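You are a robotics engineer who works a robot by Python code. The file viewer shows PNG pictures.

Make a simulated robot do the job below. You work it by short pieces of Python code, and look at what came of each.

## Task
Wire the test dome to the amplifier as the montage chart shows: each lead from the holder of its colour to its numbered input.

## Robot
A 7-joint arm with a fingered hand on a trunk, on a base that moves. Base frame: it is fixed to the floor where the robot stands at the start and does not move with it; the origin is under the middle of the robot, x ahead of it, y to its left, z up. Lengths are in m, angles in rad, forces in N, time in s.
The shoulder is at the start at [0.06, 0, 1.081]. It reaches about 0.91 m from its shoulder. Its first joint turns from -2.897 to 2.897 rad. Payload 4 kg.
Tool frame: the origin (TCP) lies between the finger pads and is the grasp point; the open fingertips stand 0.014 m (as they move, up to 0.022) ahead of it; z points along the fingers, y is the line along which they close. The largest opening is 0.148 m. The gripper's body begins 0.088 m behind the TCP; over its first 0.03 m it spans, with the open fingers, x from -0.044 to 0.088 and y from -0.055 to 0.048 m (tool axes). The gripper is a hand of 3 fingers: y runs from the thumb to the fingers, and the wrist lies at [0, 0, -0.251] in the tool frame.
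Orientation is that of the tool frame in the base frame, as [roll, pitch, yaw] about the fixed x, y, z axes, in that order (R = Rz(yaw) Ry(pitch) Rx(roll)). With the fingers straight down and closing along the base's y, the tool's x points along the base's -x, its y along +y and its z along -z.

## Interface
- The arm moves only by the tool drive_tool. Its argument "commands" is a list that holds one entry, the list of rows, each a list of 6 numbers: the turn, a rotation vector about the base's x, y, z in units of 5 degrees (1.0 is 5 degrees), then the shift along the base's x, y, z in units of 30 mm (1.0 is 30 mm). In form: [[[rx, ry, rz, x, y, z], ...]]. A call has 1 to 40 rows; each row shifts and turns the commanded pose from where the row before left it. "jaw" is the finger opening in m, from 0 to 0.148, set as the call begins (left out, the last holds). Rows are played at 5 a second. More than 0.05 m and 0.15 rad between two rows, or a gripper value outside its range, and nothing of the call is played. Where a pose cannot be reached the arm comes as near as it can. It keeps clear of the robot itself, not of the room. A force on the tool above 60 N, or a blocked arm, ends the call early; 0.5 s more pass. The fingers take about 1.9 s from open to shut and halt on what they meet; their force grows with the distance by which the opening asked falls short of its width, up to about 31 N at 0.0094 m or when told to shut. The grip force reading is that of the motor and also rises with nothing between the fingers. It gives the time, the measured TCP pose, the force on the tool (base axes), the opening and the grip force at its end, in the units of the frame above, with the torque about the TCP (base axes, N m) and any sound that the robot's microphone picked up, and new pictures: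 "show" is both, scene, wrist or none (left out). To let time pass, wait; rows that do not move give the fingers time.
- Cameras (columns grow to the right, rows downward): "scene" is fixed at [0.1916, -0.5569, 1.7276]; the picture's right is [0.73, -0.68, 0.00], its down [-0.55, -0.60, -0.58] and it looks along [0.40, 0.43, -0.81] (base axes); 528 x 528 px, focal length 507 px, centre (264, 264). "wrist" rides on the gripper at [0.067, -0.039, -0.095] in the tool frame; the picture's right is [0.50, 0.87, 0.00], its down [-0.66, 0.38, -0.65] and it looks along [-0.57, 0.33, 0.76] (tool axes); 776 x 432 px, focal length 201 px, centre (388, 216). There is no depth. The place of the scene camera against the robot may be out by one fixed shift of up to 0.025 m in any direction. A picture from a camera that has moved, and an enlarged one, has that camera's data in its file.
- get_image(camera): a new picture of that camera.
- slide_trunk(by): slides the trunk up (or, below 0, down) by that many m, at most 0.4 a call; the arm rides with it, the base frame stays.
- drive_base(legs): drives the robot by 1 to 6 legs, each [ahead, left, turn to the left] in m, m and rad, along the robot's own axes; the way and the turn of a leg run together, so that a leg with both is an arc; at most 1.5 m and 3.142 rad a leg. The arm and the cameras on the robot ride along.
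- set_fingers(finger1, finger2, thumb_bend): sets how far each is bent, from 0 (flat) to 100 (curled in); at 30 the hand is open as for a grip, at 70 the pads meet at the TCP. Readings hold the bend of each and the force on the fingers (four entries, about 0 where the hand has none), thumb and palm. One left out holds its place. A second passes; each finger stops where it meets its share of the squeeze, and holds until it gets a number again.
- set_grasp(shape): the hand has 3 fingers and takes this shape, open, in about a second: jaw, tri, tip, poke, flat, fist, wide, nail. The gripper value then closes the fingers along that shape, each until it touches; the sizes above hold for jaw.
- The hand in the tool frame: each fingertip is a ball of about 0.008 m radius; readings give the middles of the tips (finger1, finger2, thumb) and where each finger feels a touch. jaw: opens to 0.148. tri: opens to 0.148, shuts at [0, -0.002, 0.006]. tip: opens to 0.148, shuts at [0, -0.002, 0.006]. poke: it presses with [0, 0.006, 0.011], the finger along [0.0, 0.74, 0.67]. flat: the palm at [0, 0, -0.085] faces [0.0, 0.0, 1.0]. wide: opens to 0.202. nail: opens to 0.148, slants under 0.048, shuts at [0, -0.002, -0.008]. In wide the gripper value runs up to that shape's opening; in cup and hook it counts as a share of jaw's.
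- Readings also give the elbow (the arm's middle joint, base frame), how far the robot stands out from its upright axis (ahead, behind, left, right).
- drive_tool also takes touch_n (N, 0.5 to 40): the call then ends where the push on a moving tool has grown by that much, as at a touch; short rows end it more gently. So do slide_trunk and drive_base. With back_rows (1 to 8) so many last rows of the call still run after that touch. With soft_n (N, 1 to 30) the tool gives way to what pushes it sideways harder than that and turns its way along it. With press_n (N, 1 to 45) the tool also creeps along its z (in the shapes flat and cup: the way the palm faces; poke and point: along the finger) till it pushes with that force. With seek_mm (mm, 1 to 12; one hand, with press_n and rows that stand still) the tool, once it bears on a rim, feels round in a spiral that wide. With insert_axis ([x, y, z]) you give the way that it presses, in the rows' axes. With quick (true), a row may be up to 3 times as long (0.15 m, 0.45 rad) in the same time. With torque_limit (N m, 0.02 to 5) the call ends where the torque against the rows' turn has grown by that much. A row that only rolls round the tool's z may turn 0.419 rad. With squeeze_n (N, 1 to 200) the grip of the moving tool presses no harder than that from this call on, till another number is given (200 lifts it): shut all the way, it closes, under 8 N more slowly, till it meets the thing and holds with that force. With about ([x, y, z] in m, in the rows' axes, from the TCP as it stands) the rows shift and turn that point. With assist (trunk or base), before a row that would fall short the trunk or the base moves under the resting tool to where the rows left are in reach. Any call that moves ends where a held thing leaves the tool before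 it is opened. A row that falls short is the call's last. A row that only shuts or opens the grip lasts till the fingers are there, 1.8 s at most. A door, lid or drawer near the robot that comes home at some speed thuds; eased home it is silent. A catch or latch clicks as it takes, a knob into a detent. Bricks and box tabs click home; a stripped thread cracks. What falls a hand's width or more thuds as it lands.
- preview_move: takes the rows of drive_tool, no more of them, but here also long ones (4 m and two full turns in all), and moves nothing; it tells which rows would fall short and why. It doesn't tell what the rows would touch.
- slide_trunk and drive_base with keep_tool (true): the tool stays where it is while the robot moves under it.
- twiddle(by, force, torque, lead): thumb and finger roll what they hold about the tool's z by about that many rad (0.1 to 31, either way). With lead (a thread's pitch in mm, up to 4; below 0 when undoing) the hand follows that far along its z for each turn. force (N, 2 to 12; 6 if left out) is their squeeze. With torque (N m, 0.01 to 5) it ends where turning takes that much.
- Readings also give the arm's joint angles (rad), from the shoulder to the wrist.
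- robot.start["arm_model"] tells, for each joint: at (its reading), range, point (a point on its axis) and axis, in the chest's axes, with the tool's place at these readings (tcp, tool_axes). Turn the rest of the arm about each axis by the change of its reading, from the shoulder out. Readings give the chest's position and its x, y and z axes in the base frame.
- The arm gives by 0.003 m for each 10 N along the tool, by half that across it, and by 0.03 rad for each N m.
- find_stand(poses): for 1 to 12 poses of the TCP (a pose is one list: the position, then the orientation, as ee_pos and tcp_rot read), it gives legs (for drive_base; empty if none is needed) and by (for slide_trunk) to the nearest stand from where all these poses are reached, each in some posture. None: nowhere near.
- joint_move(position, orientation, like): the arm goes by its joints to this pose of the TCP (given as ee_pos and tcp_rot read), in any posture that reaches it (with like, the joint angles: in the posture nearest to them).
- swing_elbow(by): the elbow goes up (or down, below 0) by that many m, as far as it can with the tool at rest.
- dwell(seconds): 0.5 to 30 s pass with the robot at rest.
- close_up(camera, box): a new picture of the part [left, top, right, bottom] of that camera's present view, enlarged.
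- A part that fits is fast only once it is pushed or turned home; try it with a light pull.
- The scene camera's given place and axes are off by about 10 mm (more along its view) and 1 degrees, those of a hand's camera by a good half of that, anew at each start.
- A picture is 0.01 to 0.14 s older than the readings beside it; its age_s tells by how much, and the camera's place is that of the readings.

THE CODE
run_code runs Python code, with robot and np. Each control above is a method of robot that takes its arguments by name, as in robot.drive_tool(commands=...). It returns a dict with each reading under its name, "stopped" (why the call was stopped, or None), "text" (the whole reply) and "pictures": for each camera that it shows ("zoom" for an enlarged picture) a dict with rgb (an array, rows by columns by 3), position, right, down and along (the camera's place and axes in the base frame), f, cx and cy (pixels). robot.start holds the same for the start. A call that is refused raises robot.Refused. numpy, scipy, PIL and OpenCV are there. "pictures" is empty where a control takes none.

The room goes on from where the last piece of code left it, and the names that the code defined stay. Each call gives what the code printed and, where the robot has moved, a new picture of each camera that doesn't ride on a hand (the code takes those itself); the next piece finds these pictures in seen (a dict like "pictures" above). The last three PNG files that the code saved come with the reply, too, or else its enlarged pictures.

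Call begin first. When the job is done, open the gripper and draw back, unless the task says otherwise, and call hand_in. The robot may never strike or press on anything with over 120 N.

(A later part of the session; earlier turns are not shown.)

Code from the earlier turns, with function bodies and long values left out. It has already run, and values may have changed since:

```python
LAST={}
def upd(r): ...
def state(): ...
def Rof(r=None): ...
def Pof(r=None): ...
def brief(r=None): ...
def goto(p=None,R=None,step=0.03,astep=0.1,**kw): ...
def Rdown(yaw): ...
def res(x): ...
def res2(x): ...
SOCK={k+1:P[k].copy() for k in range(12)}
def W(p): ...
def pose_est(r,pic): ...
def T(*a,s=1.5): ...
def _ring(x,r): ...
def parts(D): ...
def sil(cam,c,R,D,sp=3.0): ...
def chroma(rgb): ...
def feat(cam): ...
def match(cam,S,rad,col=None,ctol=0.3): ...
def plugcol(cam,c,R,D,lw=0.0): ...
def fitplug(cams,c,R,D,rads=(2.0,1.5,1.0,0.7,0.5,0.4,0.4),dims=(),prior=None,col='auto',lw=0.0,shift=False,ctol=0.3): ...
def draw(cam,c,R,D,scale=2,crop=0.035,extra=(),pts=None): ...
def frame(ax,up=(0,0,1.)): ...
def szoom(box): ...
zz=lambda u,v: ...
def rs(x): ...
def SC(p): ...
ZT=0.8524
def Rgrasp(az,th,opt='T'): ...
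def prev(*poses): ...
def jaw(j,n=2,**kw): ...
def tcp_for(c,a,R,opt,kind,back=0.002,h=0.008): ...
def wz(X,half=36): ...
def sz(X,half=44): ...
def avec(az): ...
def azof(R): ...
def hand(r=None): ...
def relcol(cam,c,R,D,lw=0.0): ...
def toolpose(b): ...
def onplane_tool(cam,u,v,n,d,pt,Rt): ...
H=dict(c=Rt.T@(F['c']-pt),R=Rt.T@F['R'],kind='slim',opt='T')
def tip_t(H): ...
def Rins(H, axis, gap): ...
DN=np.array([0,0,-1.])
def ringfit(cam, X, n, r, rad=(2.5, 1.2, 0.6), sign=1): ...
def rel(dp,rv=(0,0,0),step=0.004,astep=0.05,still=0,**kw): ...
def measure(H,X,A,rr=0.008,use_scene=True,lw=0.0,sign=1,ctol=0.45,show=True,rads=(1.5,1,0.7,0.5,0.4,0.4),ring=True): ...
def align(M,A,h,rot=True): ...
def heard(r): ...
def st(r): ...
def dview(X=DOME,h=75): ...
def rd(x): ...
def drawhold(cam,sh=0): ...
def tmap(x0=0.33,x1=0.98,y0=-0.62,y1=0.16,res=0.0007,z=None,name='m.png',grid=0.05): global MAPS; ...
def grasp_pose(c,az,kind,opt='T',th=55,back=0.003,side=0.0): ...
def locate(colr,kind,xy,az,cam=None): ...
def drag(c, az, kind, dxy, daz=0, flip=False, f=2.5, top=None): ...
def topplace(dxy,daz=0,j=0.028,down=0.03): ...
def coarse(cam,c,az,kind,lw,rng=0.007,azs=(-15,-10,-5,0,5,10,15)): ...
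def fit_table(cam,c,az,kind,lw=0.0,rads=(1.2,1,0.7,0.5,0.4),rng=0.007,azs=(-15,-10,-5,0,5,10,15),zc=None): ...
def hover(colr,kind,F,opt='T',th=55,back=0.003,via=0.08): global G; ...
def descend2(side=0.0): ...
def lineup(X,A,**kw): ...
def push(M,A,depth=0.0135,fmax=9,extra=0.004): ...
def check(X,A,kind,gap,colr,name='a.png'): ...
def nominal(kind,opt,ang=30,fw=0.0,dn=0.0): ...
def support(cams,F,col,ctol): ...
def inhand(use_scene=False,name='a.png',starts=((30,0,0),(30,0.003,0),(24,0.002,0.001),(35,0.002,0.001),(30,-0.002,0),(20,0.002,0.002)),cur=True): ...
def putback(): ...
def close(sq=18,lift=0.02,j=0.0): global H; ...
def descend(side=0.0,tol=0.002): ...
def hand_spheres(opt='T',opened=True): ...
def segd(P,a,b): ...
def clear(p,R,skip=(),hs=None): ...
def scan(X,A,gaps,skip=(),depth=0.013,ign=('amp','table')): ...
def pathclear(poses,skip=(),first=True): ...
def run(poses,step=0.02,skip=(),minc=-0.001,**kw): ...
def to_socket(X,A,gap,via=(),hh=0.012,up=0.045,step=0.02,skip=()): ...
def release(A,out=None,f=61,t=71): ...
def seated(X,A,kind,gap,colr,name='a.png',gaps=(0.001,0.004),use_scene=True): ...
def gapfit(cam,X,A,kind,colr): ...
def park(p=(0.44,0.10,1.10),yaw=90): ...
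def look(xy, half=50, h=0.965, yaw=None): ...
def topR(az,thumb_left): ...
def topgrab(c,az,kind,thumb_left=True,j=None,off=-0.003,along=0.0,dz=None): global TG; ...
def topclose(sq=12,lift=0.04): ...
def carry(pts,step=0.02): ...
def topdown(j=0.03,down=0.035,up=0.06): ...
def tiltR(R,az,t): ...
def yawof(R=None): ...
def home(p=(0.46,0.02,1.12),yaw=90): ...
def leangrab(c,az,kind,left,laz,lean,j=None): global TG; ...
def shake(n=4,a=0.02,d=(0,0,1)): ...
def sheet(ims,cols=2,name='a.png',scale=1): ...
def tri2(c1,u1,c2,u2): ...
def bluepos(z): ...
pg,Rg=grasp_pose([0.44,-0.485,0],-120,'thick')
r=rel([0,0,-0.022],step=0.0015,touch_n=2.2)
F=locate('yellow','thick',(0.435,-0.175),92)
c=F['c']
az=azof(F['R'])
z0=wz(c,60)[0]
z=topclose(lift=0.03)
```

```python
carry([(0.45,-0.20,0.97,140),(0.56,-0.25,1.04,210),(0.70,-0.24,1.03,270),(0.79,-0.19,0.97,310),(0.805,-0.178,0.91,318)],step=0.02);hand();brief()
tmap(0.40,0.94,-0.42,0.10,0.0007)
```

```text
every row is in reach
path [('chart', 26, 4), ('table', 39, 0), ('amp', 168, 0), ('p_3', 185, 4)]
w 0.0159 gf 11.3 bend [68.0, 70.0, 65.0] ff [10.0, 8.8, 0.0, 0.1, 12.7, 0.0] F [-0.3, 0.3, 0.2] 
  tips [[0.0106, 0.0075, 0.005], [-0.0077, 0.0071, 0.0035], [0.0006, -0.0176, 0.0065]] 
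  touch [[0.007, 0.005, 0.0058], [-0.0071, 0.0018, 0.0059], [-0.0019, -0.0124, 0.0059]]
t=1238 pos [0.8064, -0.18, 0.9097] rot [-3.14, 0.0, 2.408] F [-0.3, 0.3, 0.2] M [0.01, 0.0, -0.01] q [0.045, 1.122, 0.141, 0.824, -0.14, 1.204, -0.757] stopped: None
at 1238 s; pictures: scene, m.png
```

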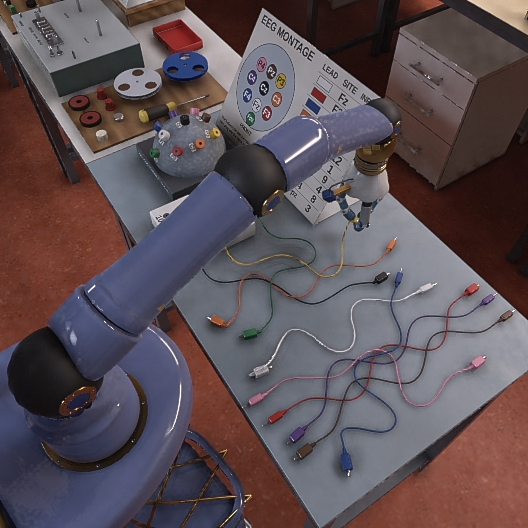

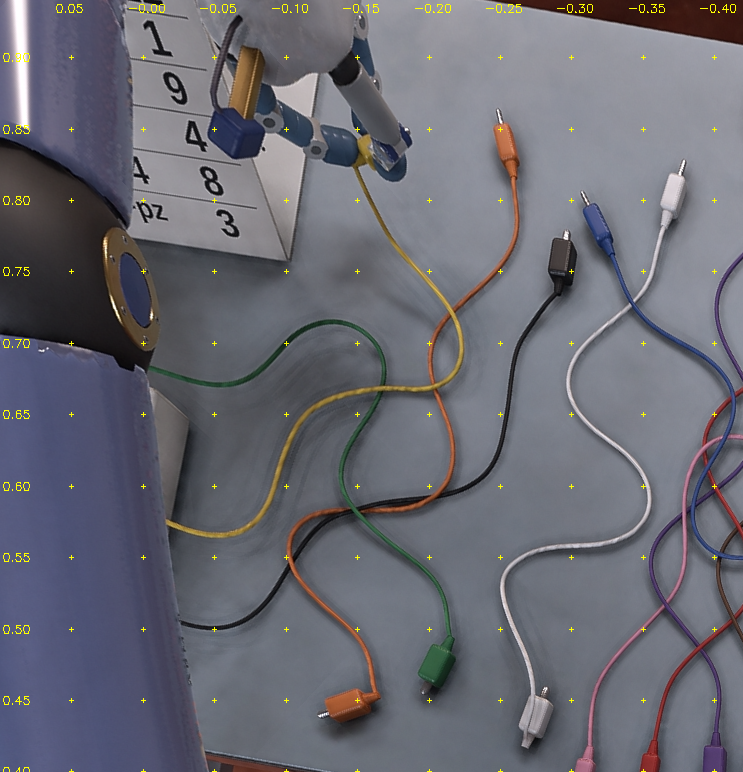

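```python
topdown(j=0.032,down=0.05)
run([(np.array([0.74,-0.22,1.0]),Rof())])
home((0.42,-0.05,1.15))
tmap(0.38,0.92,-0.42,0.10,0.0006)
```

```text
placed at [0.805, -0.1782, 0.8684] True [11.1, 8.1, 0.1, 0.0, 12.4, 0.0]
every row is in reach
path [('chart', 40, 0), ('table', 69, 0), ('amp', 184, 0), ('p_3', 197, 0)]
t=1255 pos [0.4193, -0.0494, 1.15] rot [3.138, 0.004, 1.57] F [0.5, -0.2, -0.1] M [0.03, -0.01, 0.01] q [-0.468, -0.209, 0.044, 2.096, 0.003, 1.253, 0.52] stopped: None
at 1255 s; pictures: scene, m.png
```

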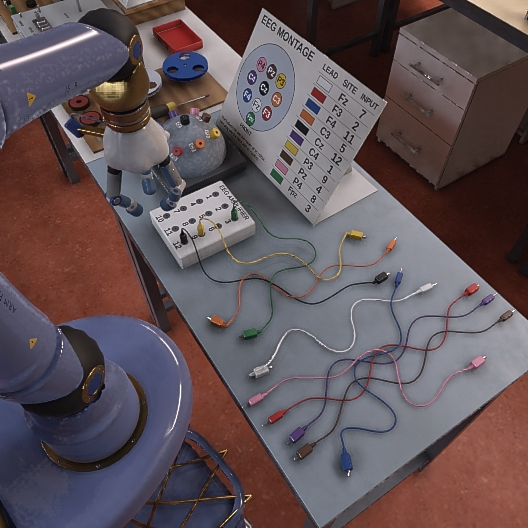

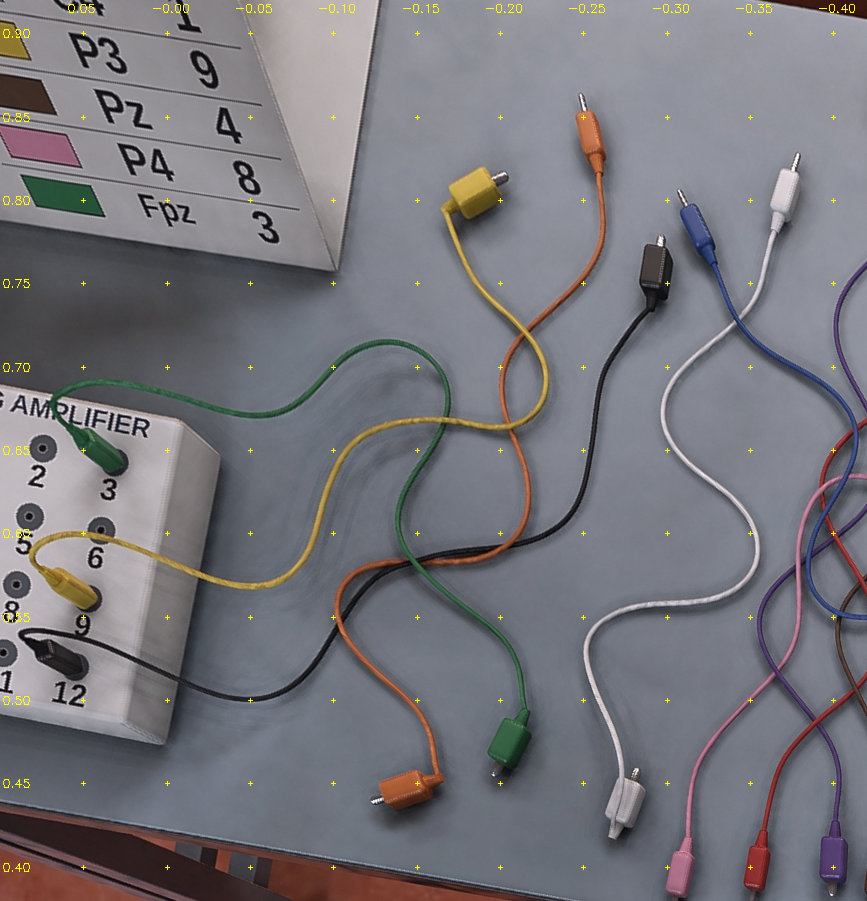

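```python
F=locate('orange','thick',(0.446,-0.142),108)
c=F['c'];az=azof(F['R'])
run([(np.array([0.45,-0.13,1.05]),Rdown(100))],step=0.03)
topgrab(c,az,'thick',thumb_left=True,dz=0.002)
z=topclose(lift=0.03);brief()
assert LAST['grip_width']>0.012
carry([(0.49,-0.10,0.97,100),(0.60,-0.075,0.98,70),(0.70,-0.075,0.95,45),(0.705,-0.07,0.905,40)],step=0.015);hand()
sheet([F['im'],z,szoom([215,195,345,325])],3,'a.png',0.9)
```

```text
located orange [ 0.446  -0.144   0.8596] az 109.3 204 0.13
every row is in reach
path [('p_12', 167, 0), ('p_9', 176, 0), ('amp', 183, 0), ('table', 183, 0)]
every row is in reach
down [ 0.8215 -1.0457  0.4   ] [0.0, 0.0, 0.0, 0.0, 0.0, 0.0] None
w 0.0162 gf 12.2 bend [70.0, 71.0, 65.0] ff [8.8, 8.2, 0.0, 0.1, 12.4, 0.0] F [-0.1, -0.1, 0.1] 
  tips [[0.0065, 0.0083, 0.0033], [-0.006, 0.0078, 0.0028], [0.0006, -0.0173, 0.0055]] 
  touch [[0.0062, 0.0043, 0.0022], [-0.0039, 0.004, 0.0043], [0.0001, -0.0123, 0.0058]]
t=1267 pos [0.4482, -0.1443, 0.8994] rot [3.141, -0.001, 1.908] F [-0.1, -0.1, 0.1] M [-0.01, 0.03, -0.02] q [-0.33, 0.307, -0.178, 2.489, 0.159, 0.353, -0.316] stopped: None
every row is in reach
path [('table', 38, 3), ('chart', 45, 3), ('amp', 48, 3), ('p_3', 59, 3)]
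w 0.0157 gf 12.3 bend [70.0, 71.0, 65.0] ff [9.5, 9.7, 0.0, 0.2, 12.2, 0.0] F [-0.6, 0.0, 0.1] 
  tips [[0.0065, 0.0083, 0.0033], [-0.0055, 0.0074, 0.0032], [-0.0006, -0.0178, 0.0073]] 
  touch [[0.0055, 0.0045, 0.0031], [-0.0026, 0.0033, 0.0044], [0.0002, -0.0137, 0.0062]]
at 1274 s; pictures: scene, a.png
```

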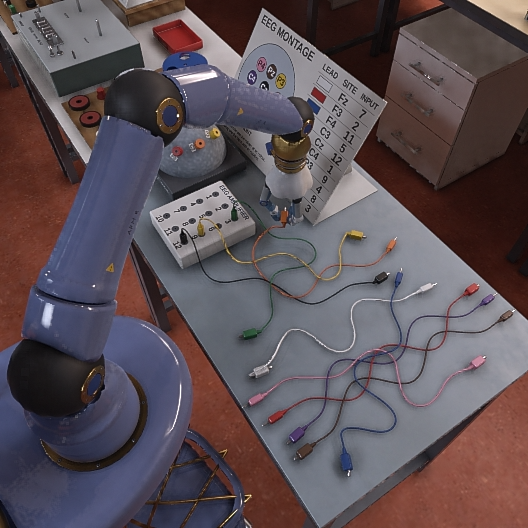

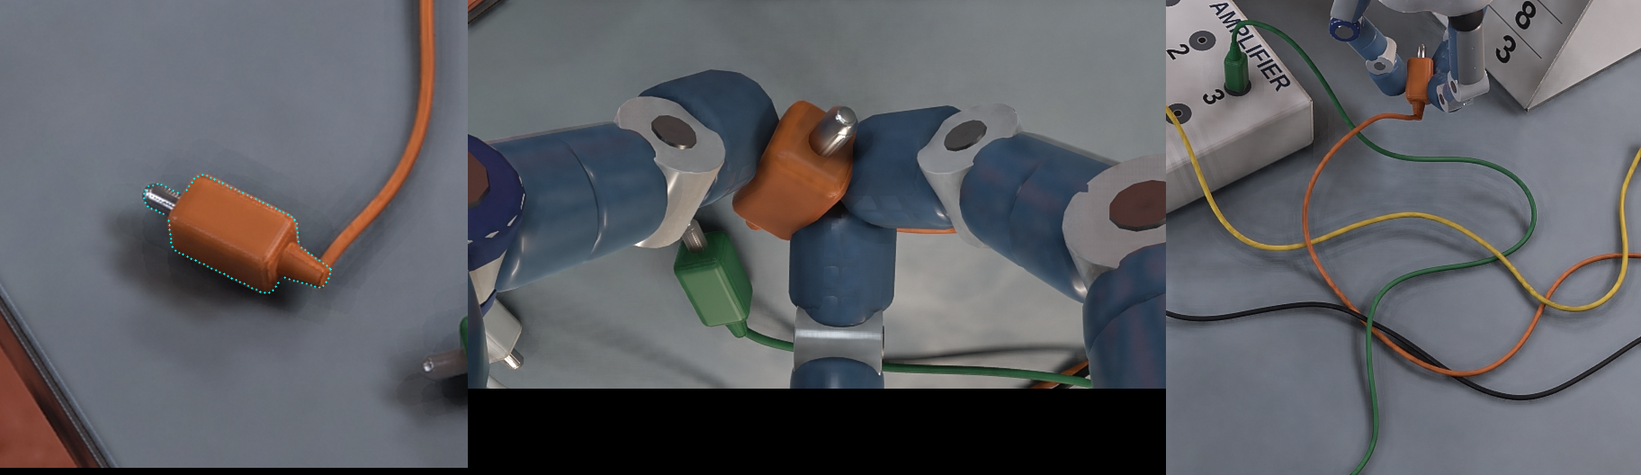

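```python
carry([(0.68,-0.085,0.95,60),(0.58,-0.085,0.95,110),(0.545,-0.072,0.93,130),(0.543,-0.072,0.905,130)],step=0.012);hand()
a=szoom([195,215,325,345])
topdown(j=0.032,down=0.045)
home((0.42,-0.05,1.15))
tmap(0.38,0.92,-0.42,0.10,0.0006)
```

```text
every row is in reach
path [('amp', 29, 3), ('p_9', 34, 3), ('table', 38, 3), ('p_12', 48, 3)]
w 0.0158 gf 11.8 bend [70.0, 71.0, 65.0] ff [9.8, 10.4, 0.0, 0.0, 12.3, 0.0] F [-0.2, -0.8, 0.8] 
  tips [[0.0065, 0.0083, 0.0033], [-0.0055, 0.0074, 0.0032], [-0.0006, -0.0178, 0.0073]] 
  touch [[0.0038, 0.0038, 0.0038], [-0.0029, 0.004, 0.0036], [0.0, -0.0129, 0.0056]]
placed at [0.5417, -0.0708, 0.8671] True [10.0, 10.8, 0.0, 0.0, 12.9, 0.1]
t=1294 pos [0.4202, -0.0494, 1.15] rot [3.137, -0.001, 1.572] F [-0.6, 0.1, -0.2] M [-0.03, -0.01, -0.03] q [-0.454, -0.209, 0.051, 2.1, 0.01, 1.248, 0.511] stopped: None
at 1294 s; pictures: scene, m.png
```

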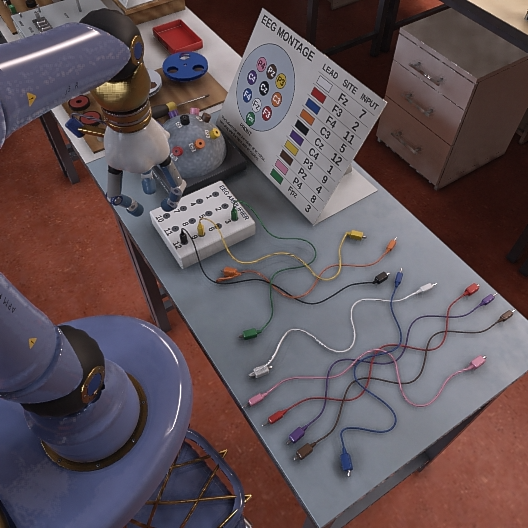

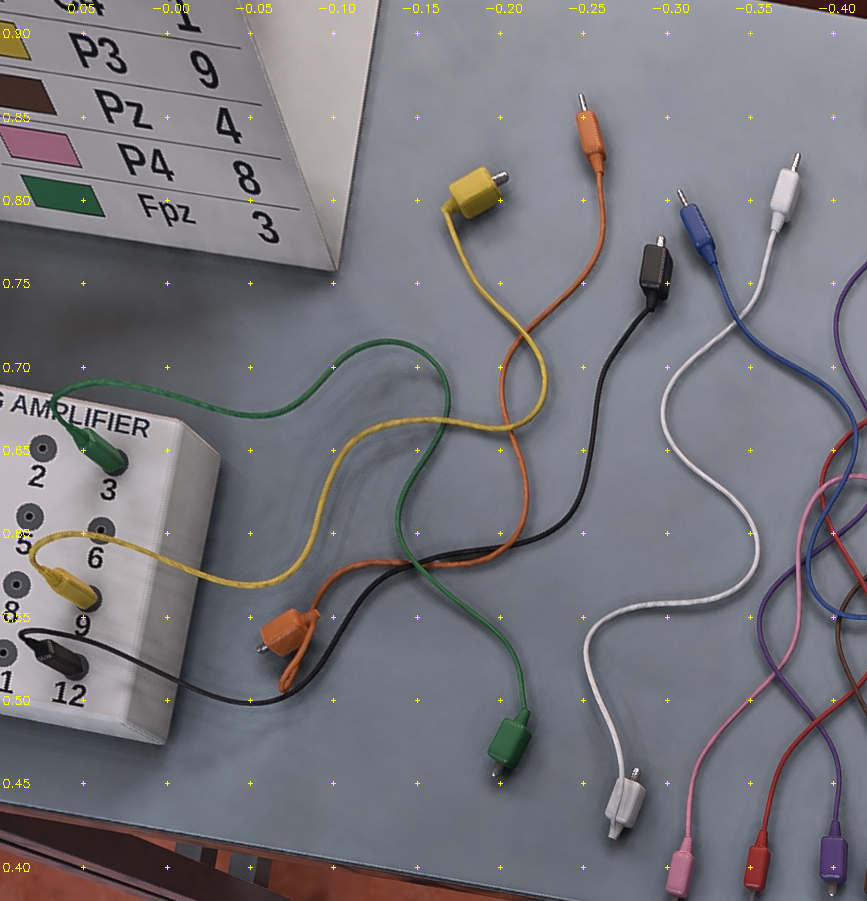

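```python
F=locate('orange','slim',(0.84,-0.254),12)
run([(np.array([0.62,-0.22,1.08]),Rgrasp(10,30))],step=0.03)
hover('orange','slim',F)
```

```text
located orange [ 0.8384 -0.2542  0.8579] az 12.8 166 0.13
every row is in reach
path [('table', 209, 0), ('p_12', 211, 0), ('p_9', 215, 0), ('p_3', 230, 0)]
every row is in reach
t=1304 pos [0.8069, -0.2619, 0.8908] rot [-2.178, 0.0, -1.346] F [-0.4, -1.3, 0.2] M [-0.01, -0.04, -0.02] q [0.185, 0.892, -0.106, 1.834, 2.402, 0.661, 0.415] stopped: None
wrist [ 0.8395 -0.256   0.858 ] az 13.8 125 0.11 diff [ 1.101  -1.7661  0.0292] cam-ee [ 2.0692 -0.0003 -0.3534]
at 1304 s; pictures: scene, a.png
```

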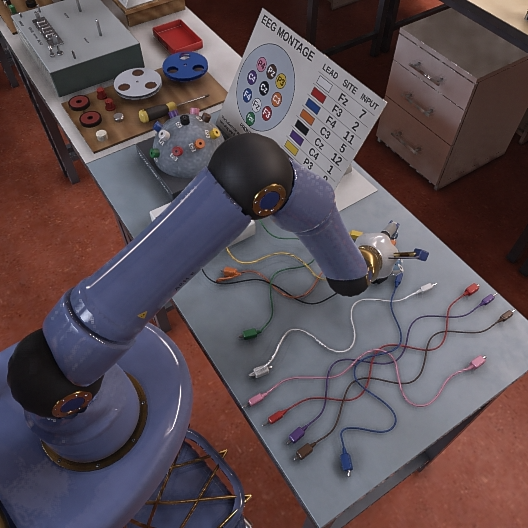

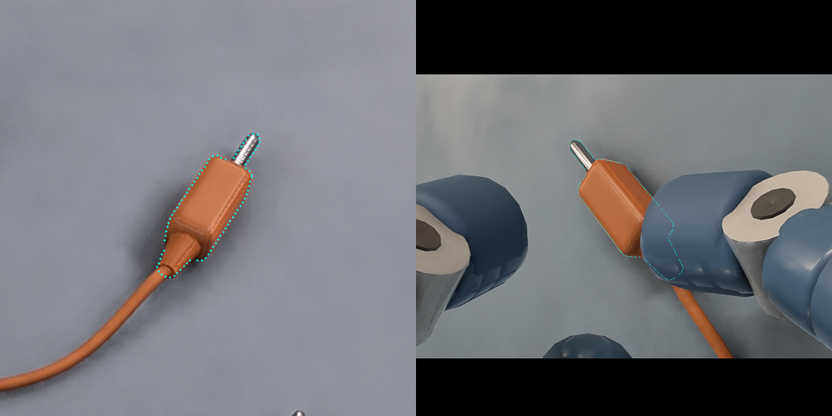

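```python
descend()
close(sq=20,j=0.003)
inhand();brief()
```

```text
touch dz -0.8 xy [-1.0939 -0.1914] [1.7, 1.1, 0.0, 0.0, 0.1, 0.0] [0.4, 0.3, 3.1] [[0.0209, 0.0164, 0.011], [-0.0213, 0.0167, 0.0113], None]
w 0.0101 gf 19.7 bend [70.0, 69.0, 69.0] ff [16.5, 16.9, 0.0, 0.0, 9.1, 0.0] F [-0.5, 0.4, 0.1] 
  tips [[0.0109, 0.0019, 0.0037], [-0.0108, 0.0017, 0.0037], [0.0002, -0.0043, 0.0012]] 
  touch [[0.0059, 0.0012, 0.0059], [-0.0059, 0.002, 0.0035], [0.0005, 0.0004, 0.0055]]
w 0.0102 gf 20.0 bend [69.0, 69.0, 69.0] ff [18.5, 18.7, 0.1, 0.0, 7.0, 0.0] F [0.4, 0.5, 0.9] 
  tips [[0.0112, 0.0018, 0.0048], [-0.0108, 0.003, 0.004], [0.0002, -0.0043, 0.0012]] 
  touch [[0.0052, 0.0019, 0.0053], [-0.0062, 0.0029, 0.004], [-0.0012, 0.0, 0.006]]
inhand [-0.3577  3.1494 10.6445] [ 0.0248 -0.5935  0.8044] fw 6.7 dn 8.8 ang 36.4 support 108 rms 0.09
t=1311 pos [0.8348, -0.2542, 0.8899] rot [-2.185, 0.005, -1.325] F [0.4, 0.5, 0.9] M [0.01, 0.0, -0.01] q [0.195, 0.934, -0.072, 1.719, 2.327, 0.59, 0.49] stopped: None
at 1312 s; pictures: scene, a.png
```

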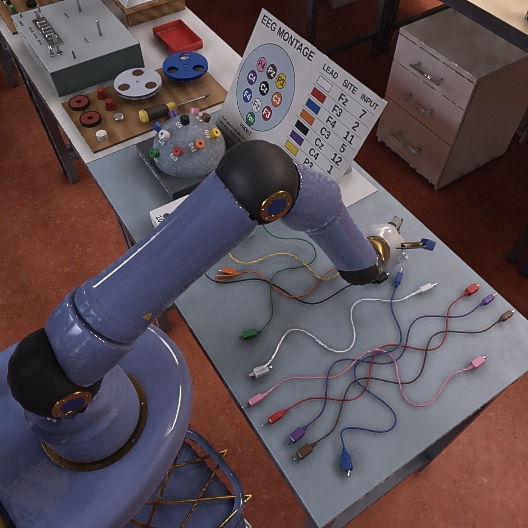

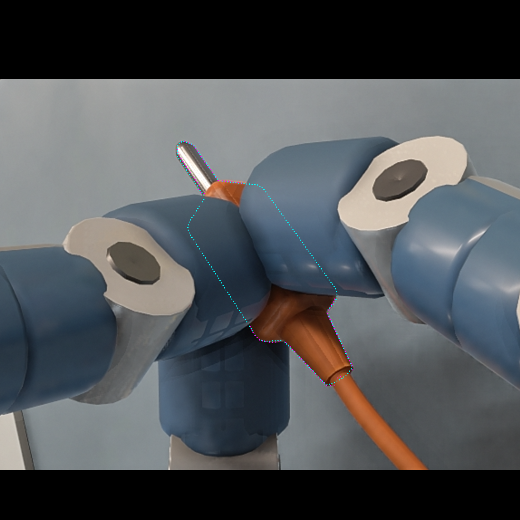

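```python
run([(np.array((0.80,-0.32,0.95)),Rgrasp(-10,55)),(np.array((0.72,-0.39,1.0)),Rgrasp(-35,58)),(np.array((0.63,-0.42,1.08)),Rgrasp(-55,65)),(np.array((0.60,-0.41,1.2)),Rgrasp(-60,75))],step=0.02);brief()
R=Rgrasp(-60,80)
ims=[szoom([210,235,330,355])]
for p in [(0.58,-0.38,1.28),(0.58,-0.37,1.33)]:
    run([(np.array(p),R)],step=0.012);ims.append(szoom([210,235,330,355]))
sheet(ims,3,'a.png');hand()
```

```text
every row is in reach
path [('table', 23, 0), ('chart', 118, 0), ('amp', 232, 0), ('p_3', 259, 0)]
t=1319 pos [0.5994, -0.4085, 1.2023] rot [-1.826, 0.002, -2.617] F [0.7, 0.5, 0.6] M [0.02, -0.01, -0.04] q [-1.258, 0.969, -1.78, 2.313, 2.45, -0.014, 1.684] stopped: None
every row is in reach
path [('table', 333, 0), ('p_12', 351, 0), ('p_9', 352, 0), ('p_3', 365, 0)]
every row is in reach
path [('p_12', 386, 0), ('p_9', 389, 0), ('chart', 393, 0), ('table', 403, 0)]
w 0.0094 gf 20.2 bend [70.0, 70.0, 69.0] ff [22.1, 22.2, 0.0, 0.0, 2.2, 0.0] F [-0.4, -0.3, 0.0] 
  tips [[0.0109, 0.002, 0.0048], [-0.0108, 0.003, 0.004], [-0.0001, -0.0049, 0.0019]] 
  touch [[0.0062, 0.0031, 0.0039], [-0.0058, 0.0024, 0.0042], [0.0003, 0.0005, 0.0058]]
at 1324 s; pictures: scene, a.png
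```

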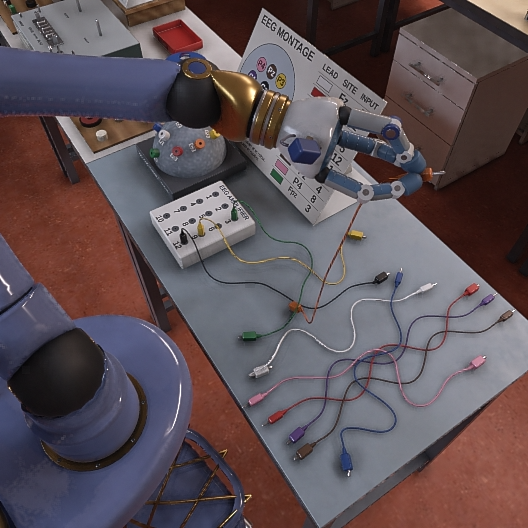

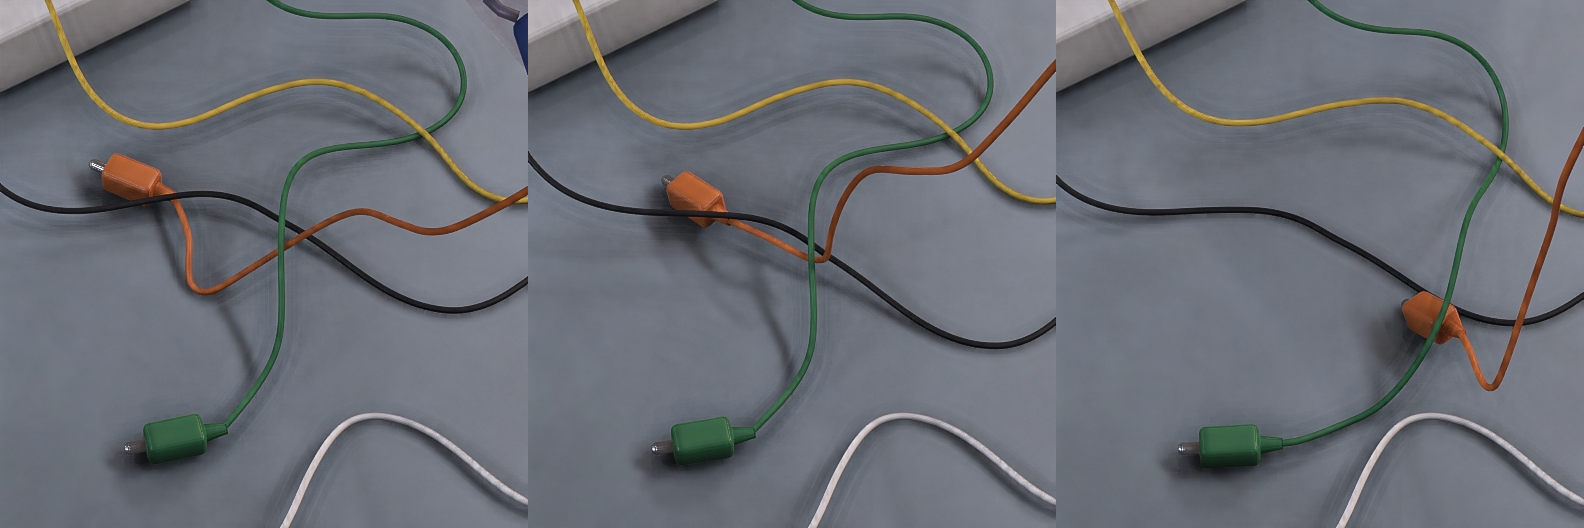

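```python
ims=[]
for p in [(0.58,-0.37,1.36),(0.58,-0.37,1.39),(0.58,-0.37,1.42)]:
    run([(np.array(p),R)],step=0.01);ims.append(szoom([240,255,360,375]))
sheet(ims,3,'a.png');hand();brief()
```

```text
every row is in reach
path [('chart', 413, 0), ('p_12', 429, 0), ('p_9', 432, 0), ('p_3', 447, 0)]
every row is in reach
path [('chart', 425, 0), ('p_12', 453, 0), ('p_9', 456, 0), ('p_3', 470, 0)]
every row is in reach
path [('chart', 444, 0), ('p_12', 483, 0), ('p_9', 486, 0), ('p_3', 499, 0)]
w 0.0094 gf 20.1 bend [70.0, 70.0, 69.0] ff [22.0, 22.1, 0.0, 0.1, 2.0, 0.0] F [0.6, -0.5, 0.3] 
  tips [[0.0109, 0.002, 0.0048], [-0.0108, 0.003, 0.004], [-0.0001, -0.0049, 0.0019]] 
  touch [[0.0065, 0.0012, 0.0046], [-0.0068, 0.0031, 0.0042], [0.0001, 0.0003, 0.0062]]
t=1329 pos [0.5818, -0.3718, 1.4195] rot [-1.745, 0.003, -2.611] F [0.6, -0.5, 0.3] M [0.02, 0.0, -0.01] q [-1.792, 0.583, -2.204, 1.923, 2.374, -0.59, 1.274] stopped: None
at 1330 s; pictures: scene, a.png
```

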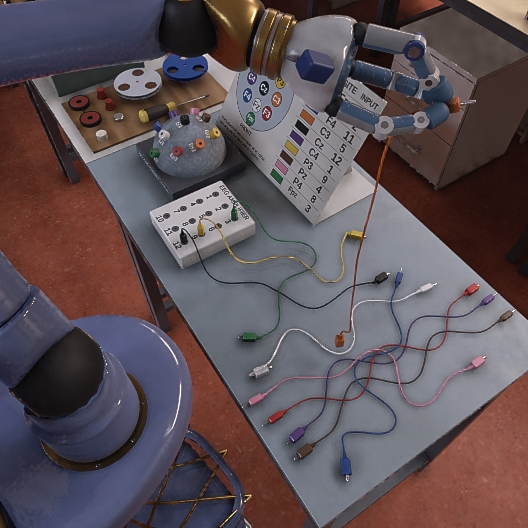

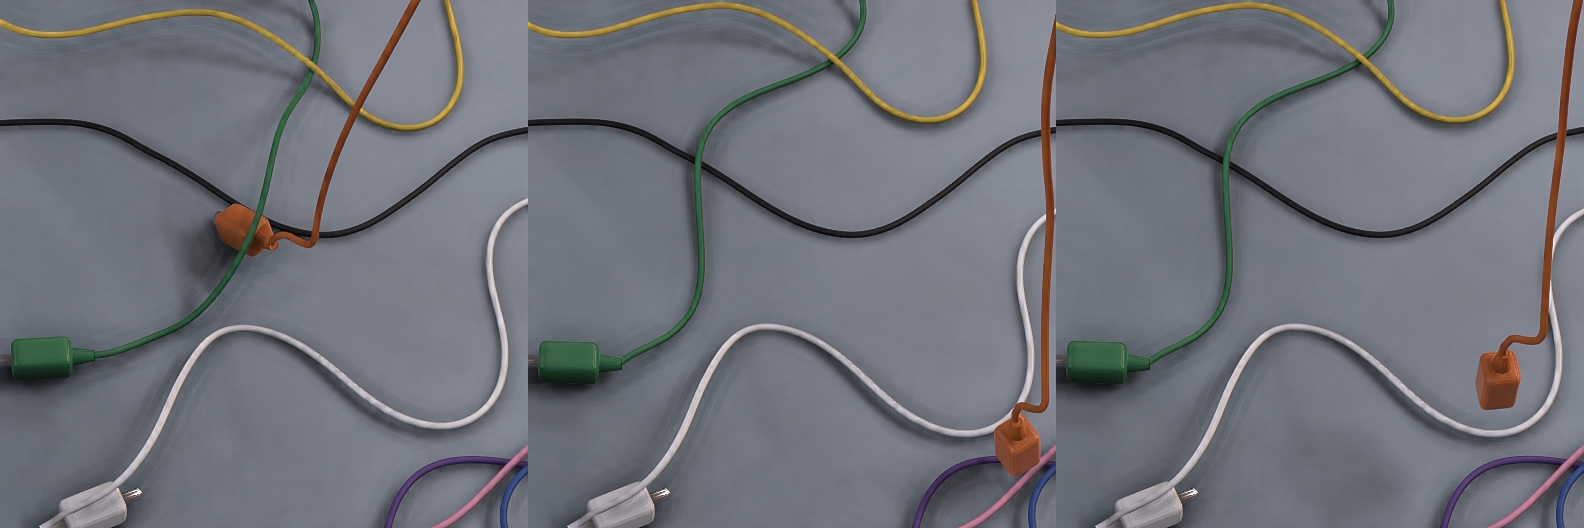

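```python
R=Rgrasp(-20,80)
run([(np.array((0.72,-0.32,1.42)),Rgrasp(-40,80)),(np.array((0.90,-0.28,1.41)),R)],step=0.012);upd(robot.dwell(seconds=5));brief();hand()
w=W(robot.get_image(camera='wrist')['pictures']['wrist']);zs=SC(szoom([350,180,470,300]))
sheet([zs,w],2,'a.png')
```

```text
every row is in reach
path [('chart', 293, 1), ('p_3', 501, 1), ('p_9', 505, 1), ('p_12', 506, 0)]
t=1342 pos [0.9009, -0.281, 1.4094] rot [-1.747, 0.004, -1.919] F [0.0, 0.2, -0.1] M [0.02, 0.0, 0.04] q [-0.305, 0.464, -0.518, 1.157, 2.545, -0.267, 0.84] stopped: None
w 0.0094 gf 20.4 bend [70.0, 70.0, 69.0] ff [22.1, 22.3, 0.0, 0.0, 1.6, 0.0] F [0.0, 0.2, -0.1] 
  tips [[0.0109, 0.002, 0.0048], [-0.0108, 0.003, 0.004], [0.0003, -0.0049, 0.0021]] 
  touch [[0.0058, 0.0024, 0.0042], [-0.0061, 0.0032, 0.0045], [-0.0003, -0.0002, 0.0064]]
at 1342 s; pictures: scene, a.png
```

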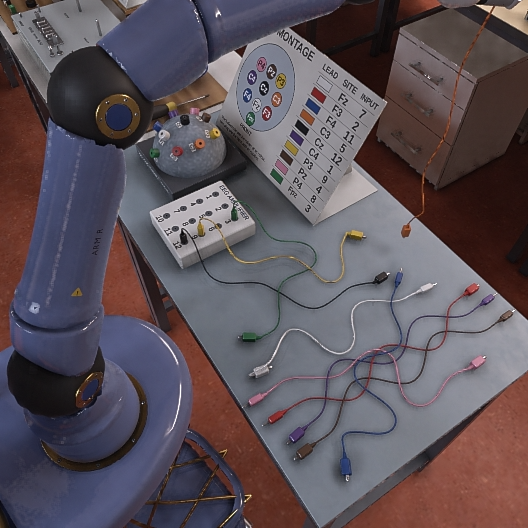

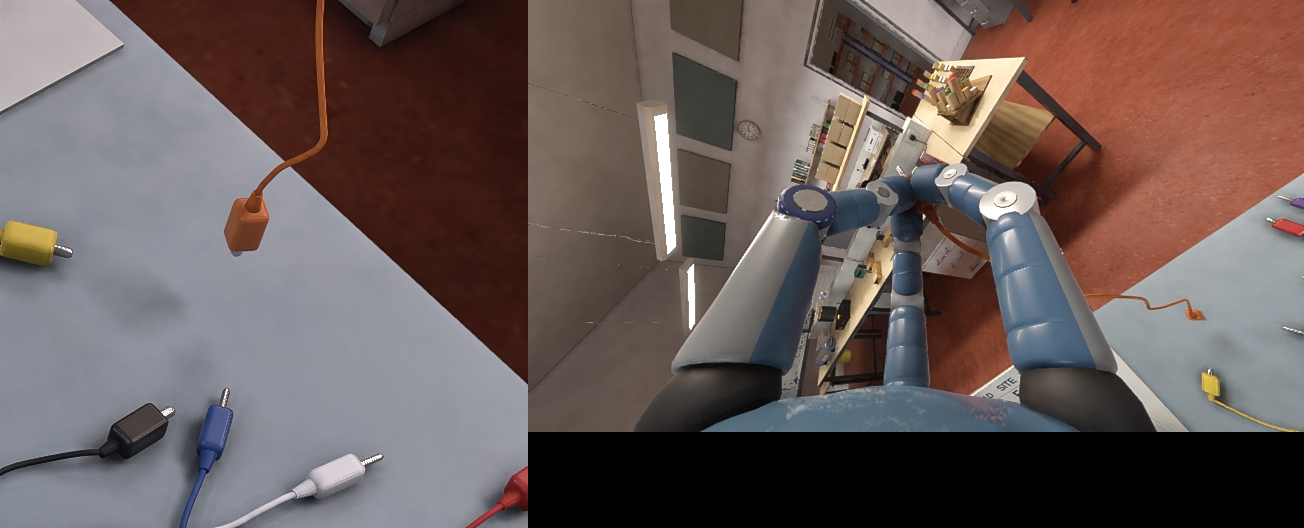

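```python
X,e=tri2(zs,(247,225),w,(1194-528,314));print(X,e,X-Pof())
scan(SOCK[5],DN,[-150,-120,-90,-60,-30,0])
for g in (-120,-90,-60,-30):
    Ri=Rins(H,DN,avec(g));pi_=SOCK[5]-DN*0.012-Ri@tip_t(H)
    print(g,prev((np.array((0.76,-0.2,1.25)),Rgrasp(20,50)),(np.array((0.66,-0.08,1.1)),Rgrasp(g+180-40,10)),(pi_+[0,0,0.045],Ri),(pi_-[0,0,0.025],Ri)).split('\n')[0])
```

```text
[ 0.8637 -0.2652  0.8942] [np.float64(0.0010278409141208649), np.float64(0.00102784091412073)] [-0.0372  0.0158 -0.5152]
-150 [('p_3', 10.4), ('p_9', 39.5), ('h_orange', 54.6)] amp 6.9
-120 [('p_3', 18.8), ('p_9', 34.1), ('h_orange', 38.2)] amp 6.9
-90 [('h_orange', 2.5), ('dome', 20.9), ('p_9', 23.9)] amp 6.9
-60 [('h_red', 11.1), ('p_9', 14.6), ('dome', 30.2)] amp 6.9
-30 [('p_9', 14.7), ('p_3', 33.5), ('p_12', 46.6)] amp 6.9
0 [('p_12', 16.6), ('p_9', 17.8), ('p_3', 23.2)] amp 6.9
-120 every row is in reach
-90 every row is in reach
-60 every row is in reach
-30 every row is in reach
at 1342 s; pictures: scene
```

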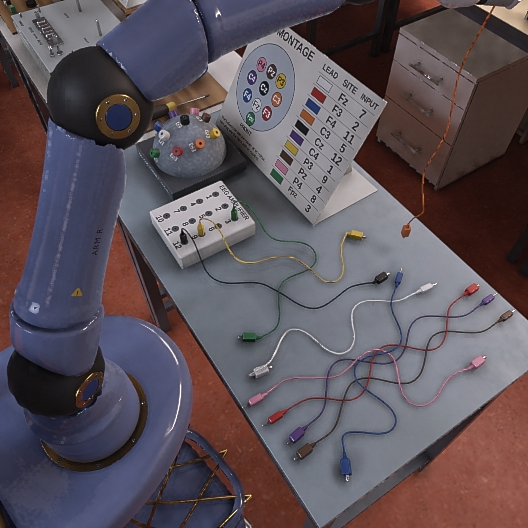

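```python
run([(np.array((0.918,-0.292,1.402)),R)],step=0.005);jaw(0.003,5)
run([(np.array((0.878,-0.25,1.365)),R),(np.array((0.835,-0.22,1.33)),R)],step=0.008)
a=szoom([340,200,460,320])
to_socket(SOCK[5],DN,avec(-120),via=[(np.array((0.76,-0.19,1.25)),Rgrasp(10,55)),(np.array((0.65,-0.09,1.11)),Rgrasp(45,5))],step=0.02)
M=lineup(SOCK[5],DN)
sheet([a,szoom([340,200,460,320])],2,'b.png',0.7)
```

```text
every row is in reach
path [('chart', 288, 0), ('p_3', 503, 0), ('p_9', 522, 0), ('table', 522, 0)]
every row is in reach
path [('chart', 216, 1), ('p_3', 407, 1), ('p_9', 415, 1), ('p_12', 424, 1)]
path [('p_3', 26, 3), ('amp', 32, 3), ('p_9', 39, 3), ('h_orange', 52, 3)]
every row is in reach
path [('p_3', 53, 2), ('p_9', 61, 2), ('amp', 77, 2), ('h_orange', 77, 2)]
STOP stopped in row 2: the held thing left the tool; the commanded pose is now the measured one
Traceback (most recent call last):
  File "code142", line 4, in <module>
    to_socket(SOCK[5],DN,avec(-120),via=[(np.array((0.76,-0.19,1.25)),Rgrasp(10,55)),(np.array((0.65,-0.09,1.11)),Rgrasp(45,5))],step=0.02)
    ~~~~~~~~~^^^^^^^^^^^^^^^^^^^^^^^^^^^^^^^^^^^^^^^^^^^^^^^^^^^^^^^^^^^^^^^^^^^^^^^^^^^^^^^^^^^^^^^^^^^^^^^^^^^^^^^^^^^^^^^^^^^^^^^^^^^^^^
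  File "code69", line 22, in to_socket
    run(list(via)+[(pi_-A*up,Ri)],step,skip);print('F',LAST['wrist_force'])
    ~~~^^^^^^^^^^^^^^^^^^^^^^^^^^^^^^^^^^^^^
  File "code69", line 18, in run
    if r['stopped']: raise Exception(r['stopped'])
                     ^^^^^^^^^^^^^^^^^^^^^^^^^^^^^
Exception: stopped in row 2: the held thing left the tool; the commanded pose is now the measured one
at 1354 s; pictures: scene, 1545_zoom.png
```

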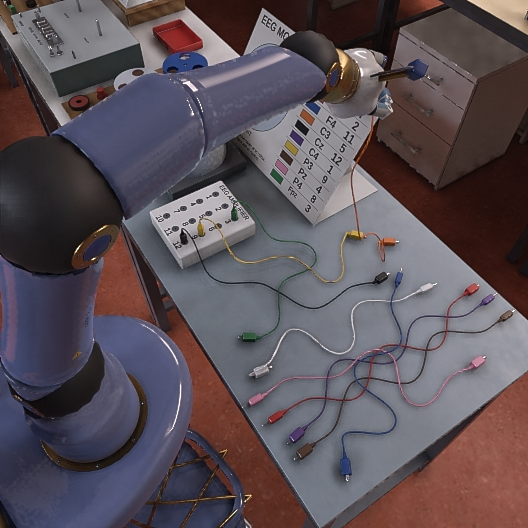

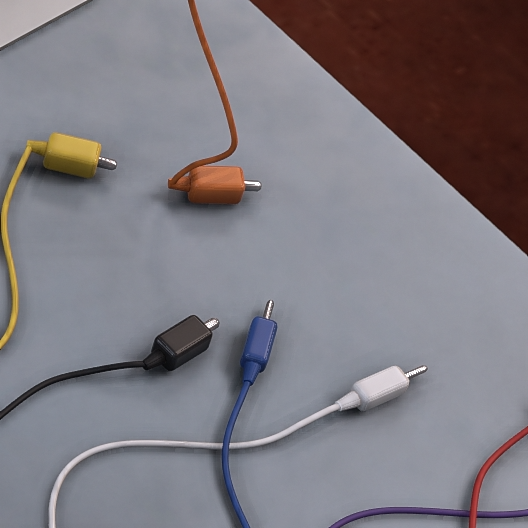

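```python
state();brief();hand()
z,b=wz(Pof(),60)
sheet([z,sz(Pof(),50)],2,'a.png')
```

```text
t=1357 pos [0.7552, -0.1875, 1.2477] rot [-2.202, -0.002, -1.39] F [-0.6, 0.4, -0.1] M [-0.04, 0.0, 0.0] q [1.246, 0.286, 1.358, 1.805, 2.806, -0.346, 0.049] stopped: None
w 0.0097 gf 20.3 bend [71.0, 71.0, 71.0] ff [16.7, 14.7, 0.0, 0.0, 0.0, 0.0] F [-0.6, 0.4, -0.1] 
  tips [[0.0101, -0.0041, 0.0031], [-0.0092, 0.0011, 0.003], [0.0009, -0.001, -0.0001]] 
  touch [[0.0051, -0.0027, 0.0083], [-0.0049, 0.0029, 0.0088], None]
at 1360 s; pictures: scene, a.png
```

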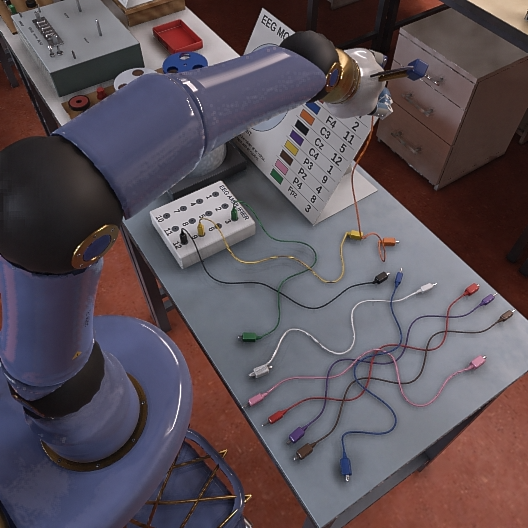

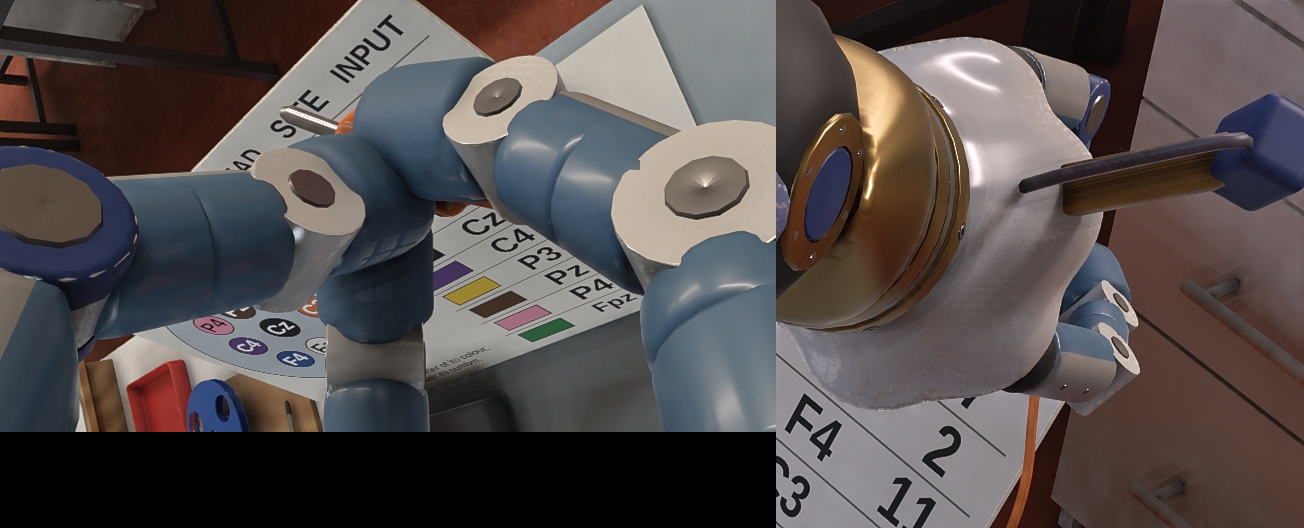

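```python
r=goto([0.68,-0.265,0.91],step=0.04);brief();hand()
z,b=wz(Pof(),60)
sheet([z,sz(Pof(),50)],2,'a.png')
```

```text
t=1364 pos [0.6824, -0.2665, 0.9109] rot [-2.2, -0.002, -1.39] F [-0.1, 0.1, -0.5] M [-0.01, -0.02, 0.02] q [0.693, 0.716, 0.37, 2.299, 2.665, 0.681, -0.176] stopped: None
w 0.0054 gf 8.9 bend [70.0, 70.0, 72.0] ff [0.1, 0.0, 0.1, 0.0, 0.1, 0.0] F [-0.1, 0.1, -0.5] 
  tips [[0.0097, 0.002, 0.0052], [-0.0077, 0.0044, 0.0048], [0.0003, -0.0029, 0.0008]] 
  touch None
at 1366 s; pictures: scene, a.png
```

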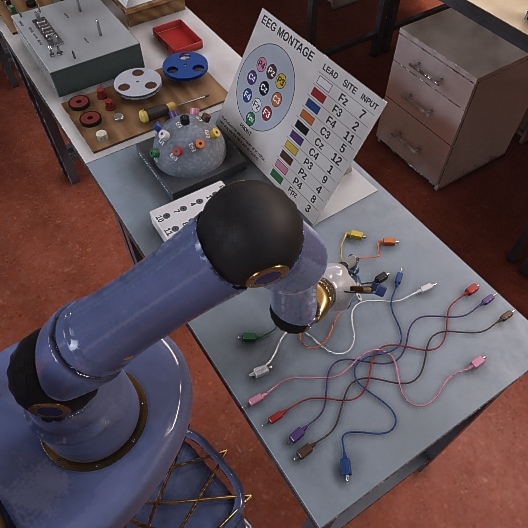

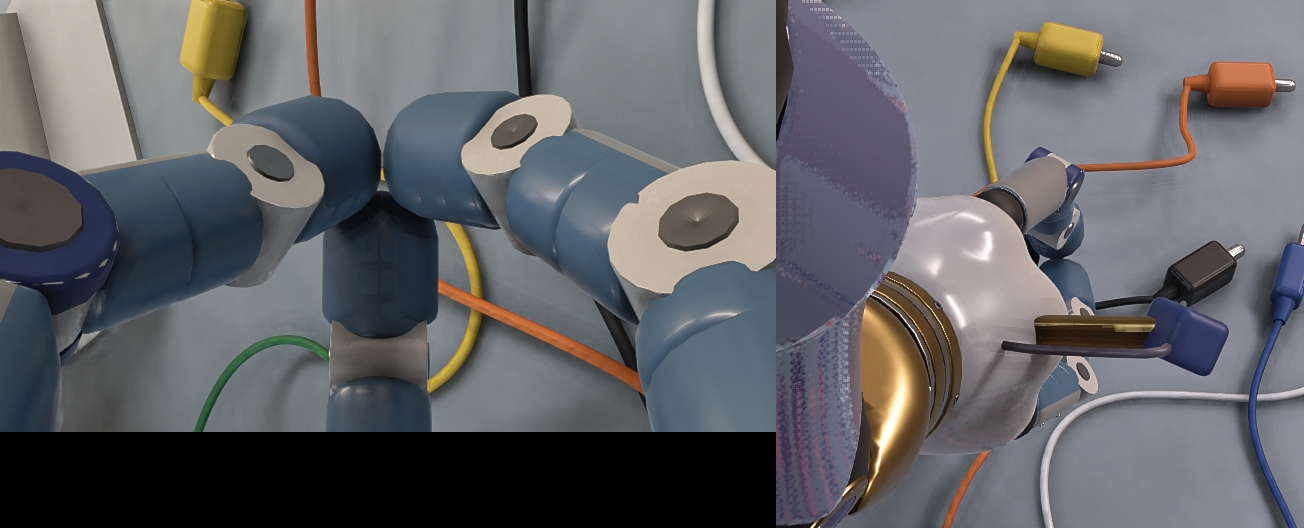

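```python
jaw(0.026,1)
goto([0.66,-0.265,1.06],step=0.02)
home((0.42,-0.05,1.15))
tmap(0.38,0.92,-0.52,0.10,0.0006)
```

```text
t=1373 pos [0.4202, -0.0501, 1.1494] rot [3.139, -0.003, 1.574] F [0.9, -0.4, 0.2] M [0.04, 0.0, 0.01] q [-0.504, -0.209, 0.005, 2.103, 0.003, 1.246, 0.517] stopped: None
at 1373 s; pictures: scene, m.png
```

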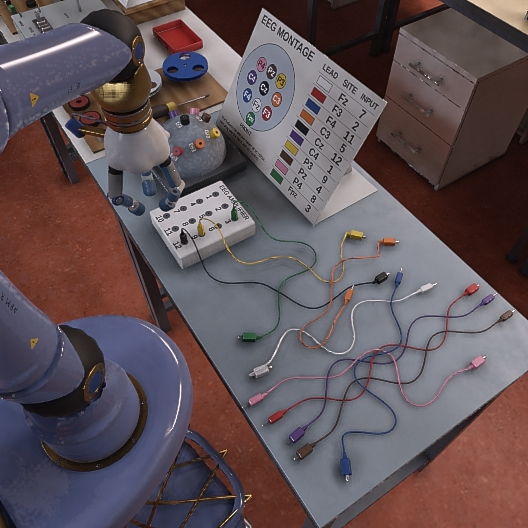

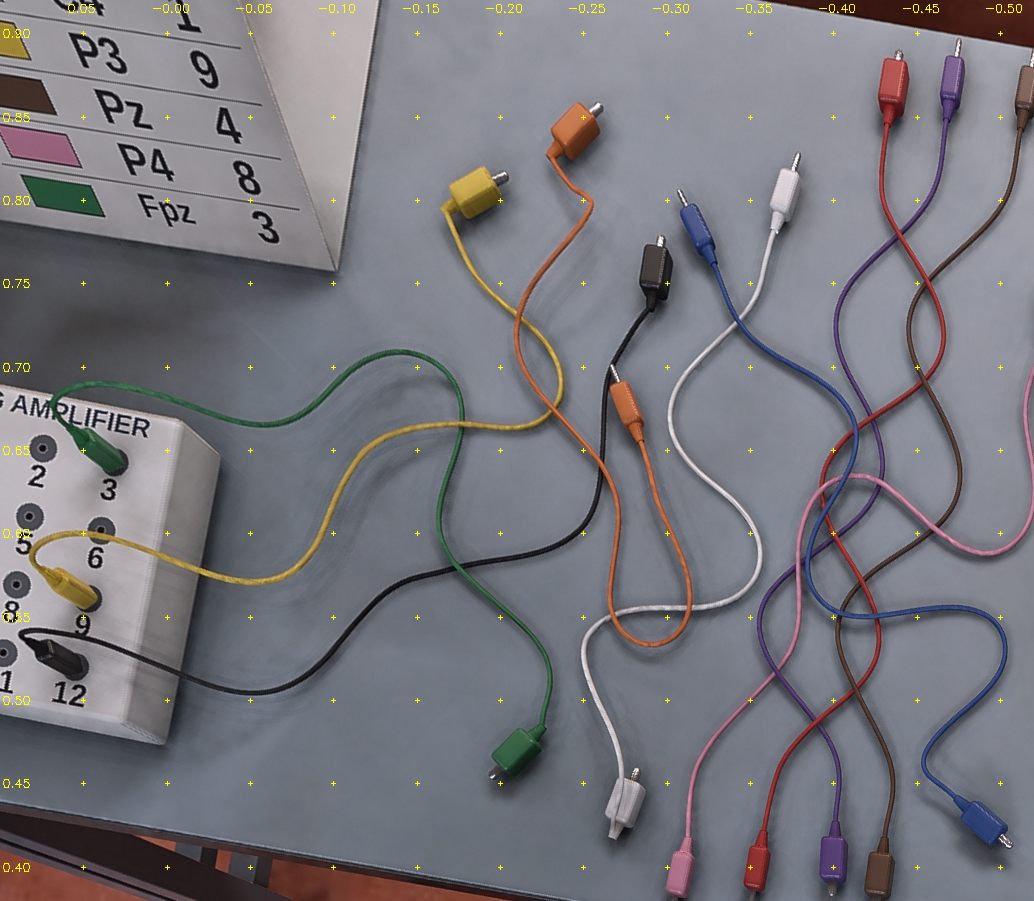

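```python
F=locate('orange','slim',(0.678,-0.276),23)
c=F['c'];az=azof(F['R'])
run([(np.array([0.58,-0.22,1.05]),Rdown(50))],step=0.03)
topgrab(c,az,'slim',thumb_left=True,dz=0.001)
z=topclose(lift=0.025);brief()
sheet([F['im'],z],2,'a.png',0.9)
```

```text
located orange [ 0.6768 -0.2758  0.8579] az 20.7 186 0.14
every row is in reach
path [('table', 183, 0), ('p_12', 200, 0), ('p_9', 202, 0), ('p_3', 213, 0)]
every row is in reach
down [-0.1217 -0.1965 -1.4   ] [0.0, 0.0, 0.0, 0.1, 0.1, 0.0] None
w 0.0128 gf 11.9 bend [71.0, 70.0, 66.0] ff [9.7, 10.4, 0.0, 0.0, 12.8, 0.1] F [0.0, -0.6, -0.5] 
  tips [[0.0061, 0.0063, 0.0034], [-0.0057, 0.0066, 0.0042], [-0.0002, -0.0168, 0.0068]] 
  touch [[0.0038, 0.0039, 0.0048], [-0.0038, 0.0033, 0.0045], [0.0007, -0.0111, 0.0054]]
t=1386 pos [0.6782, -0.2791, 0.891] rot [3.135, 0.0, 0.362] F [0.0, -0.6, -0.5] M [0.0, 0.03, 0.02] q [-0.044, 0.794, -0.318, 1.6, 0.307, 0.796, 0.82] stopped: None
at 1386 s; pictures: scene, a.png
```

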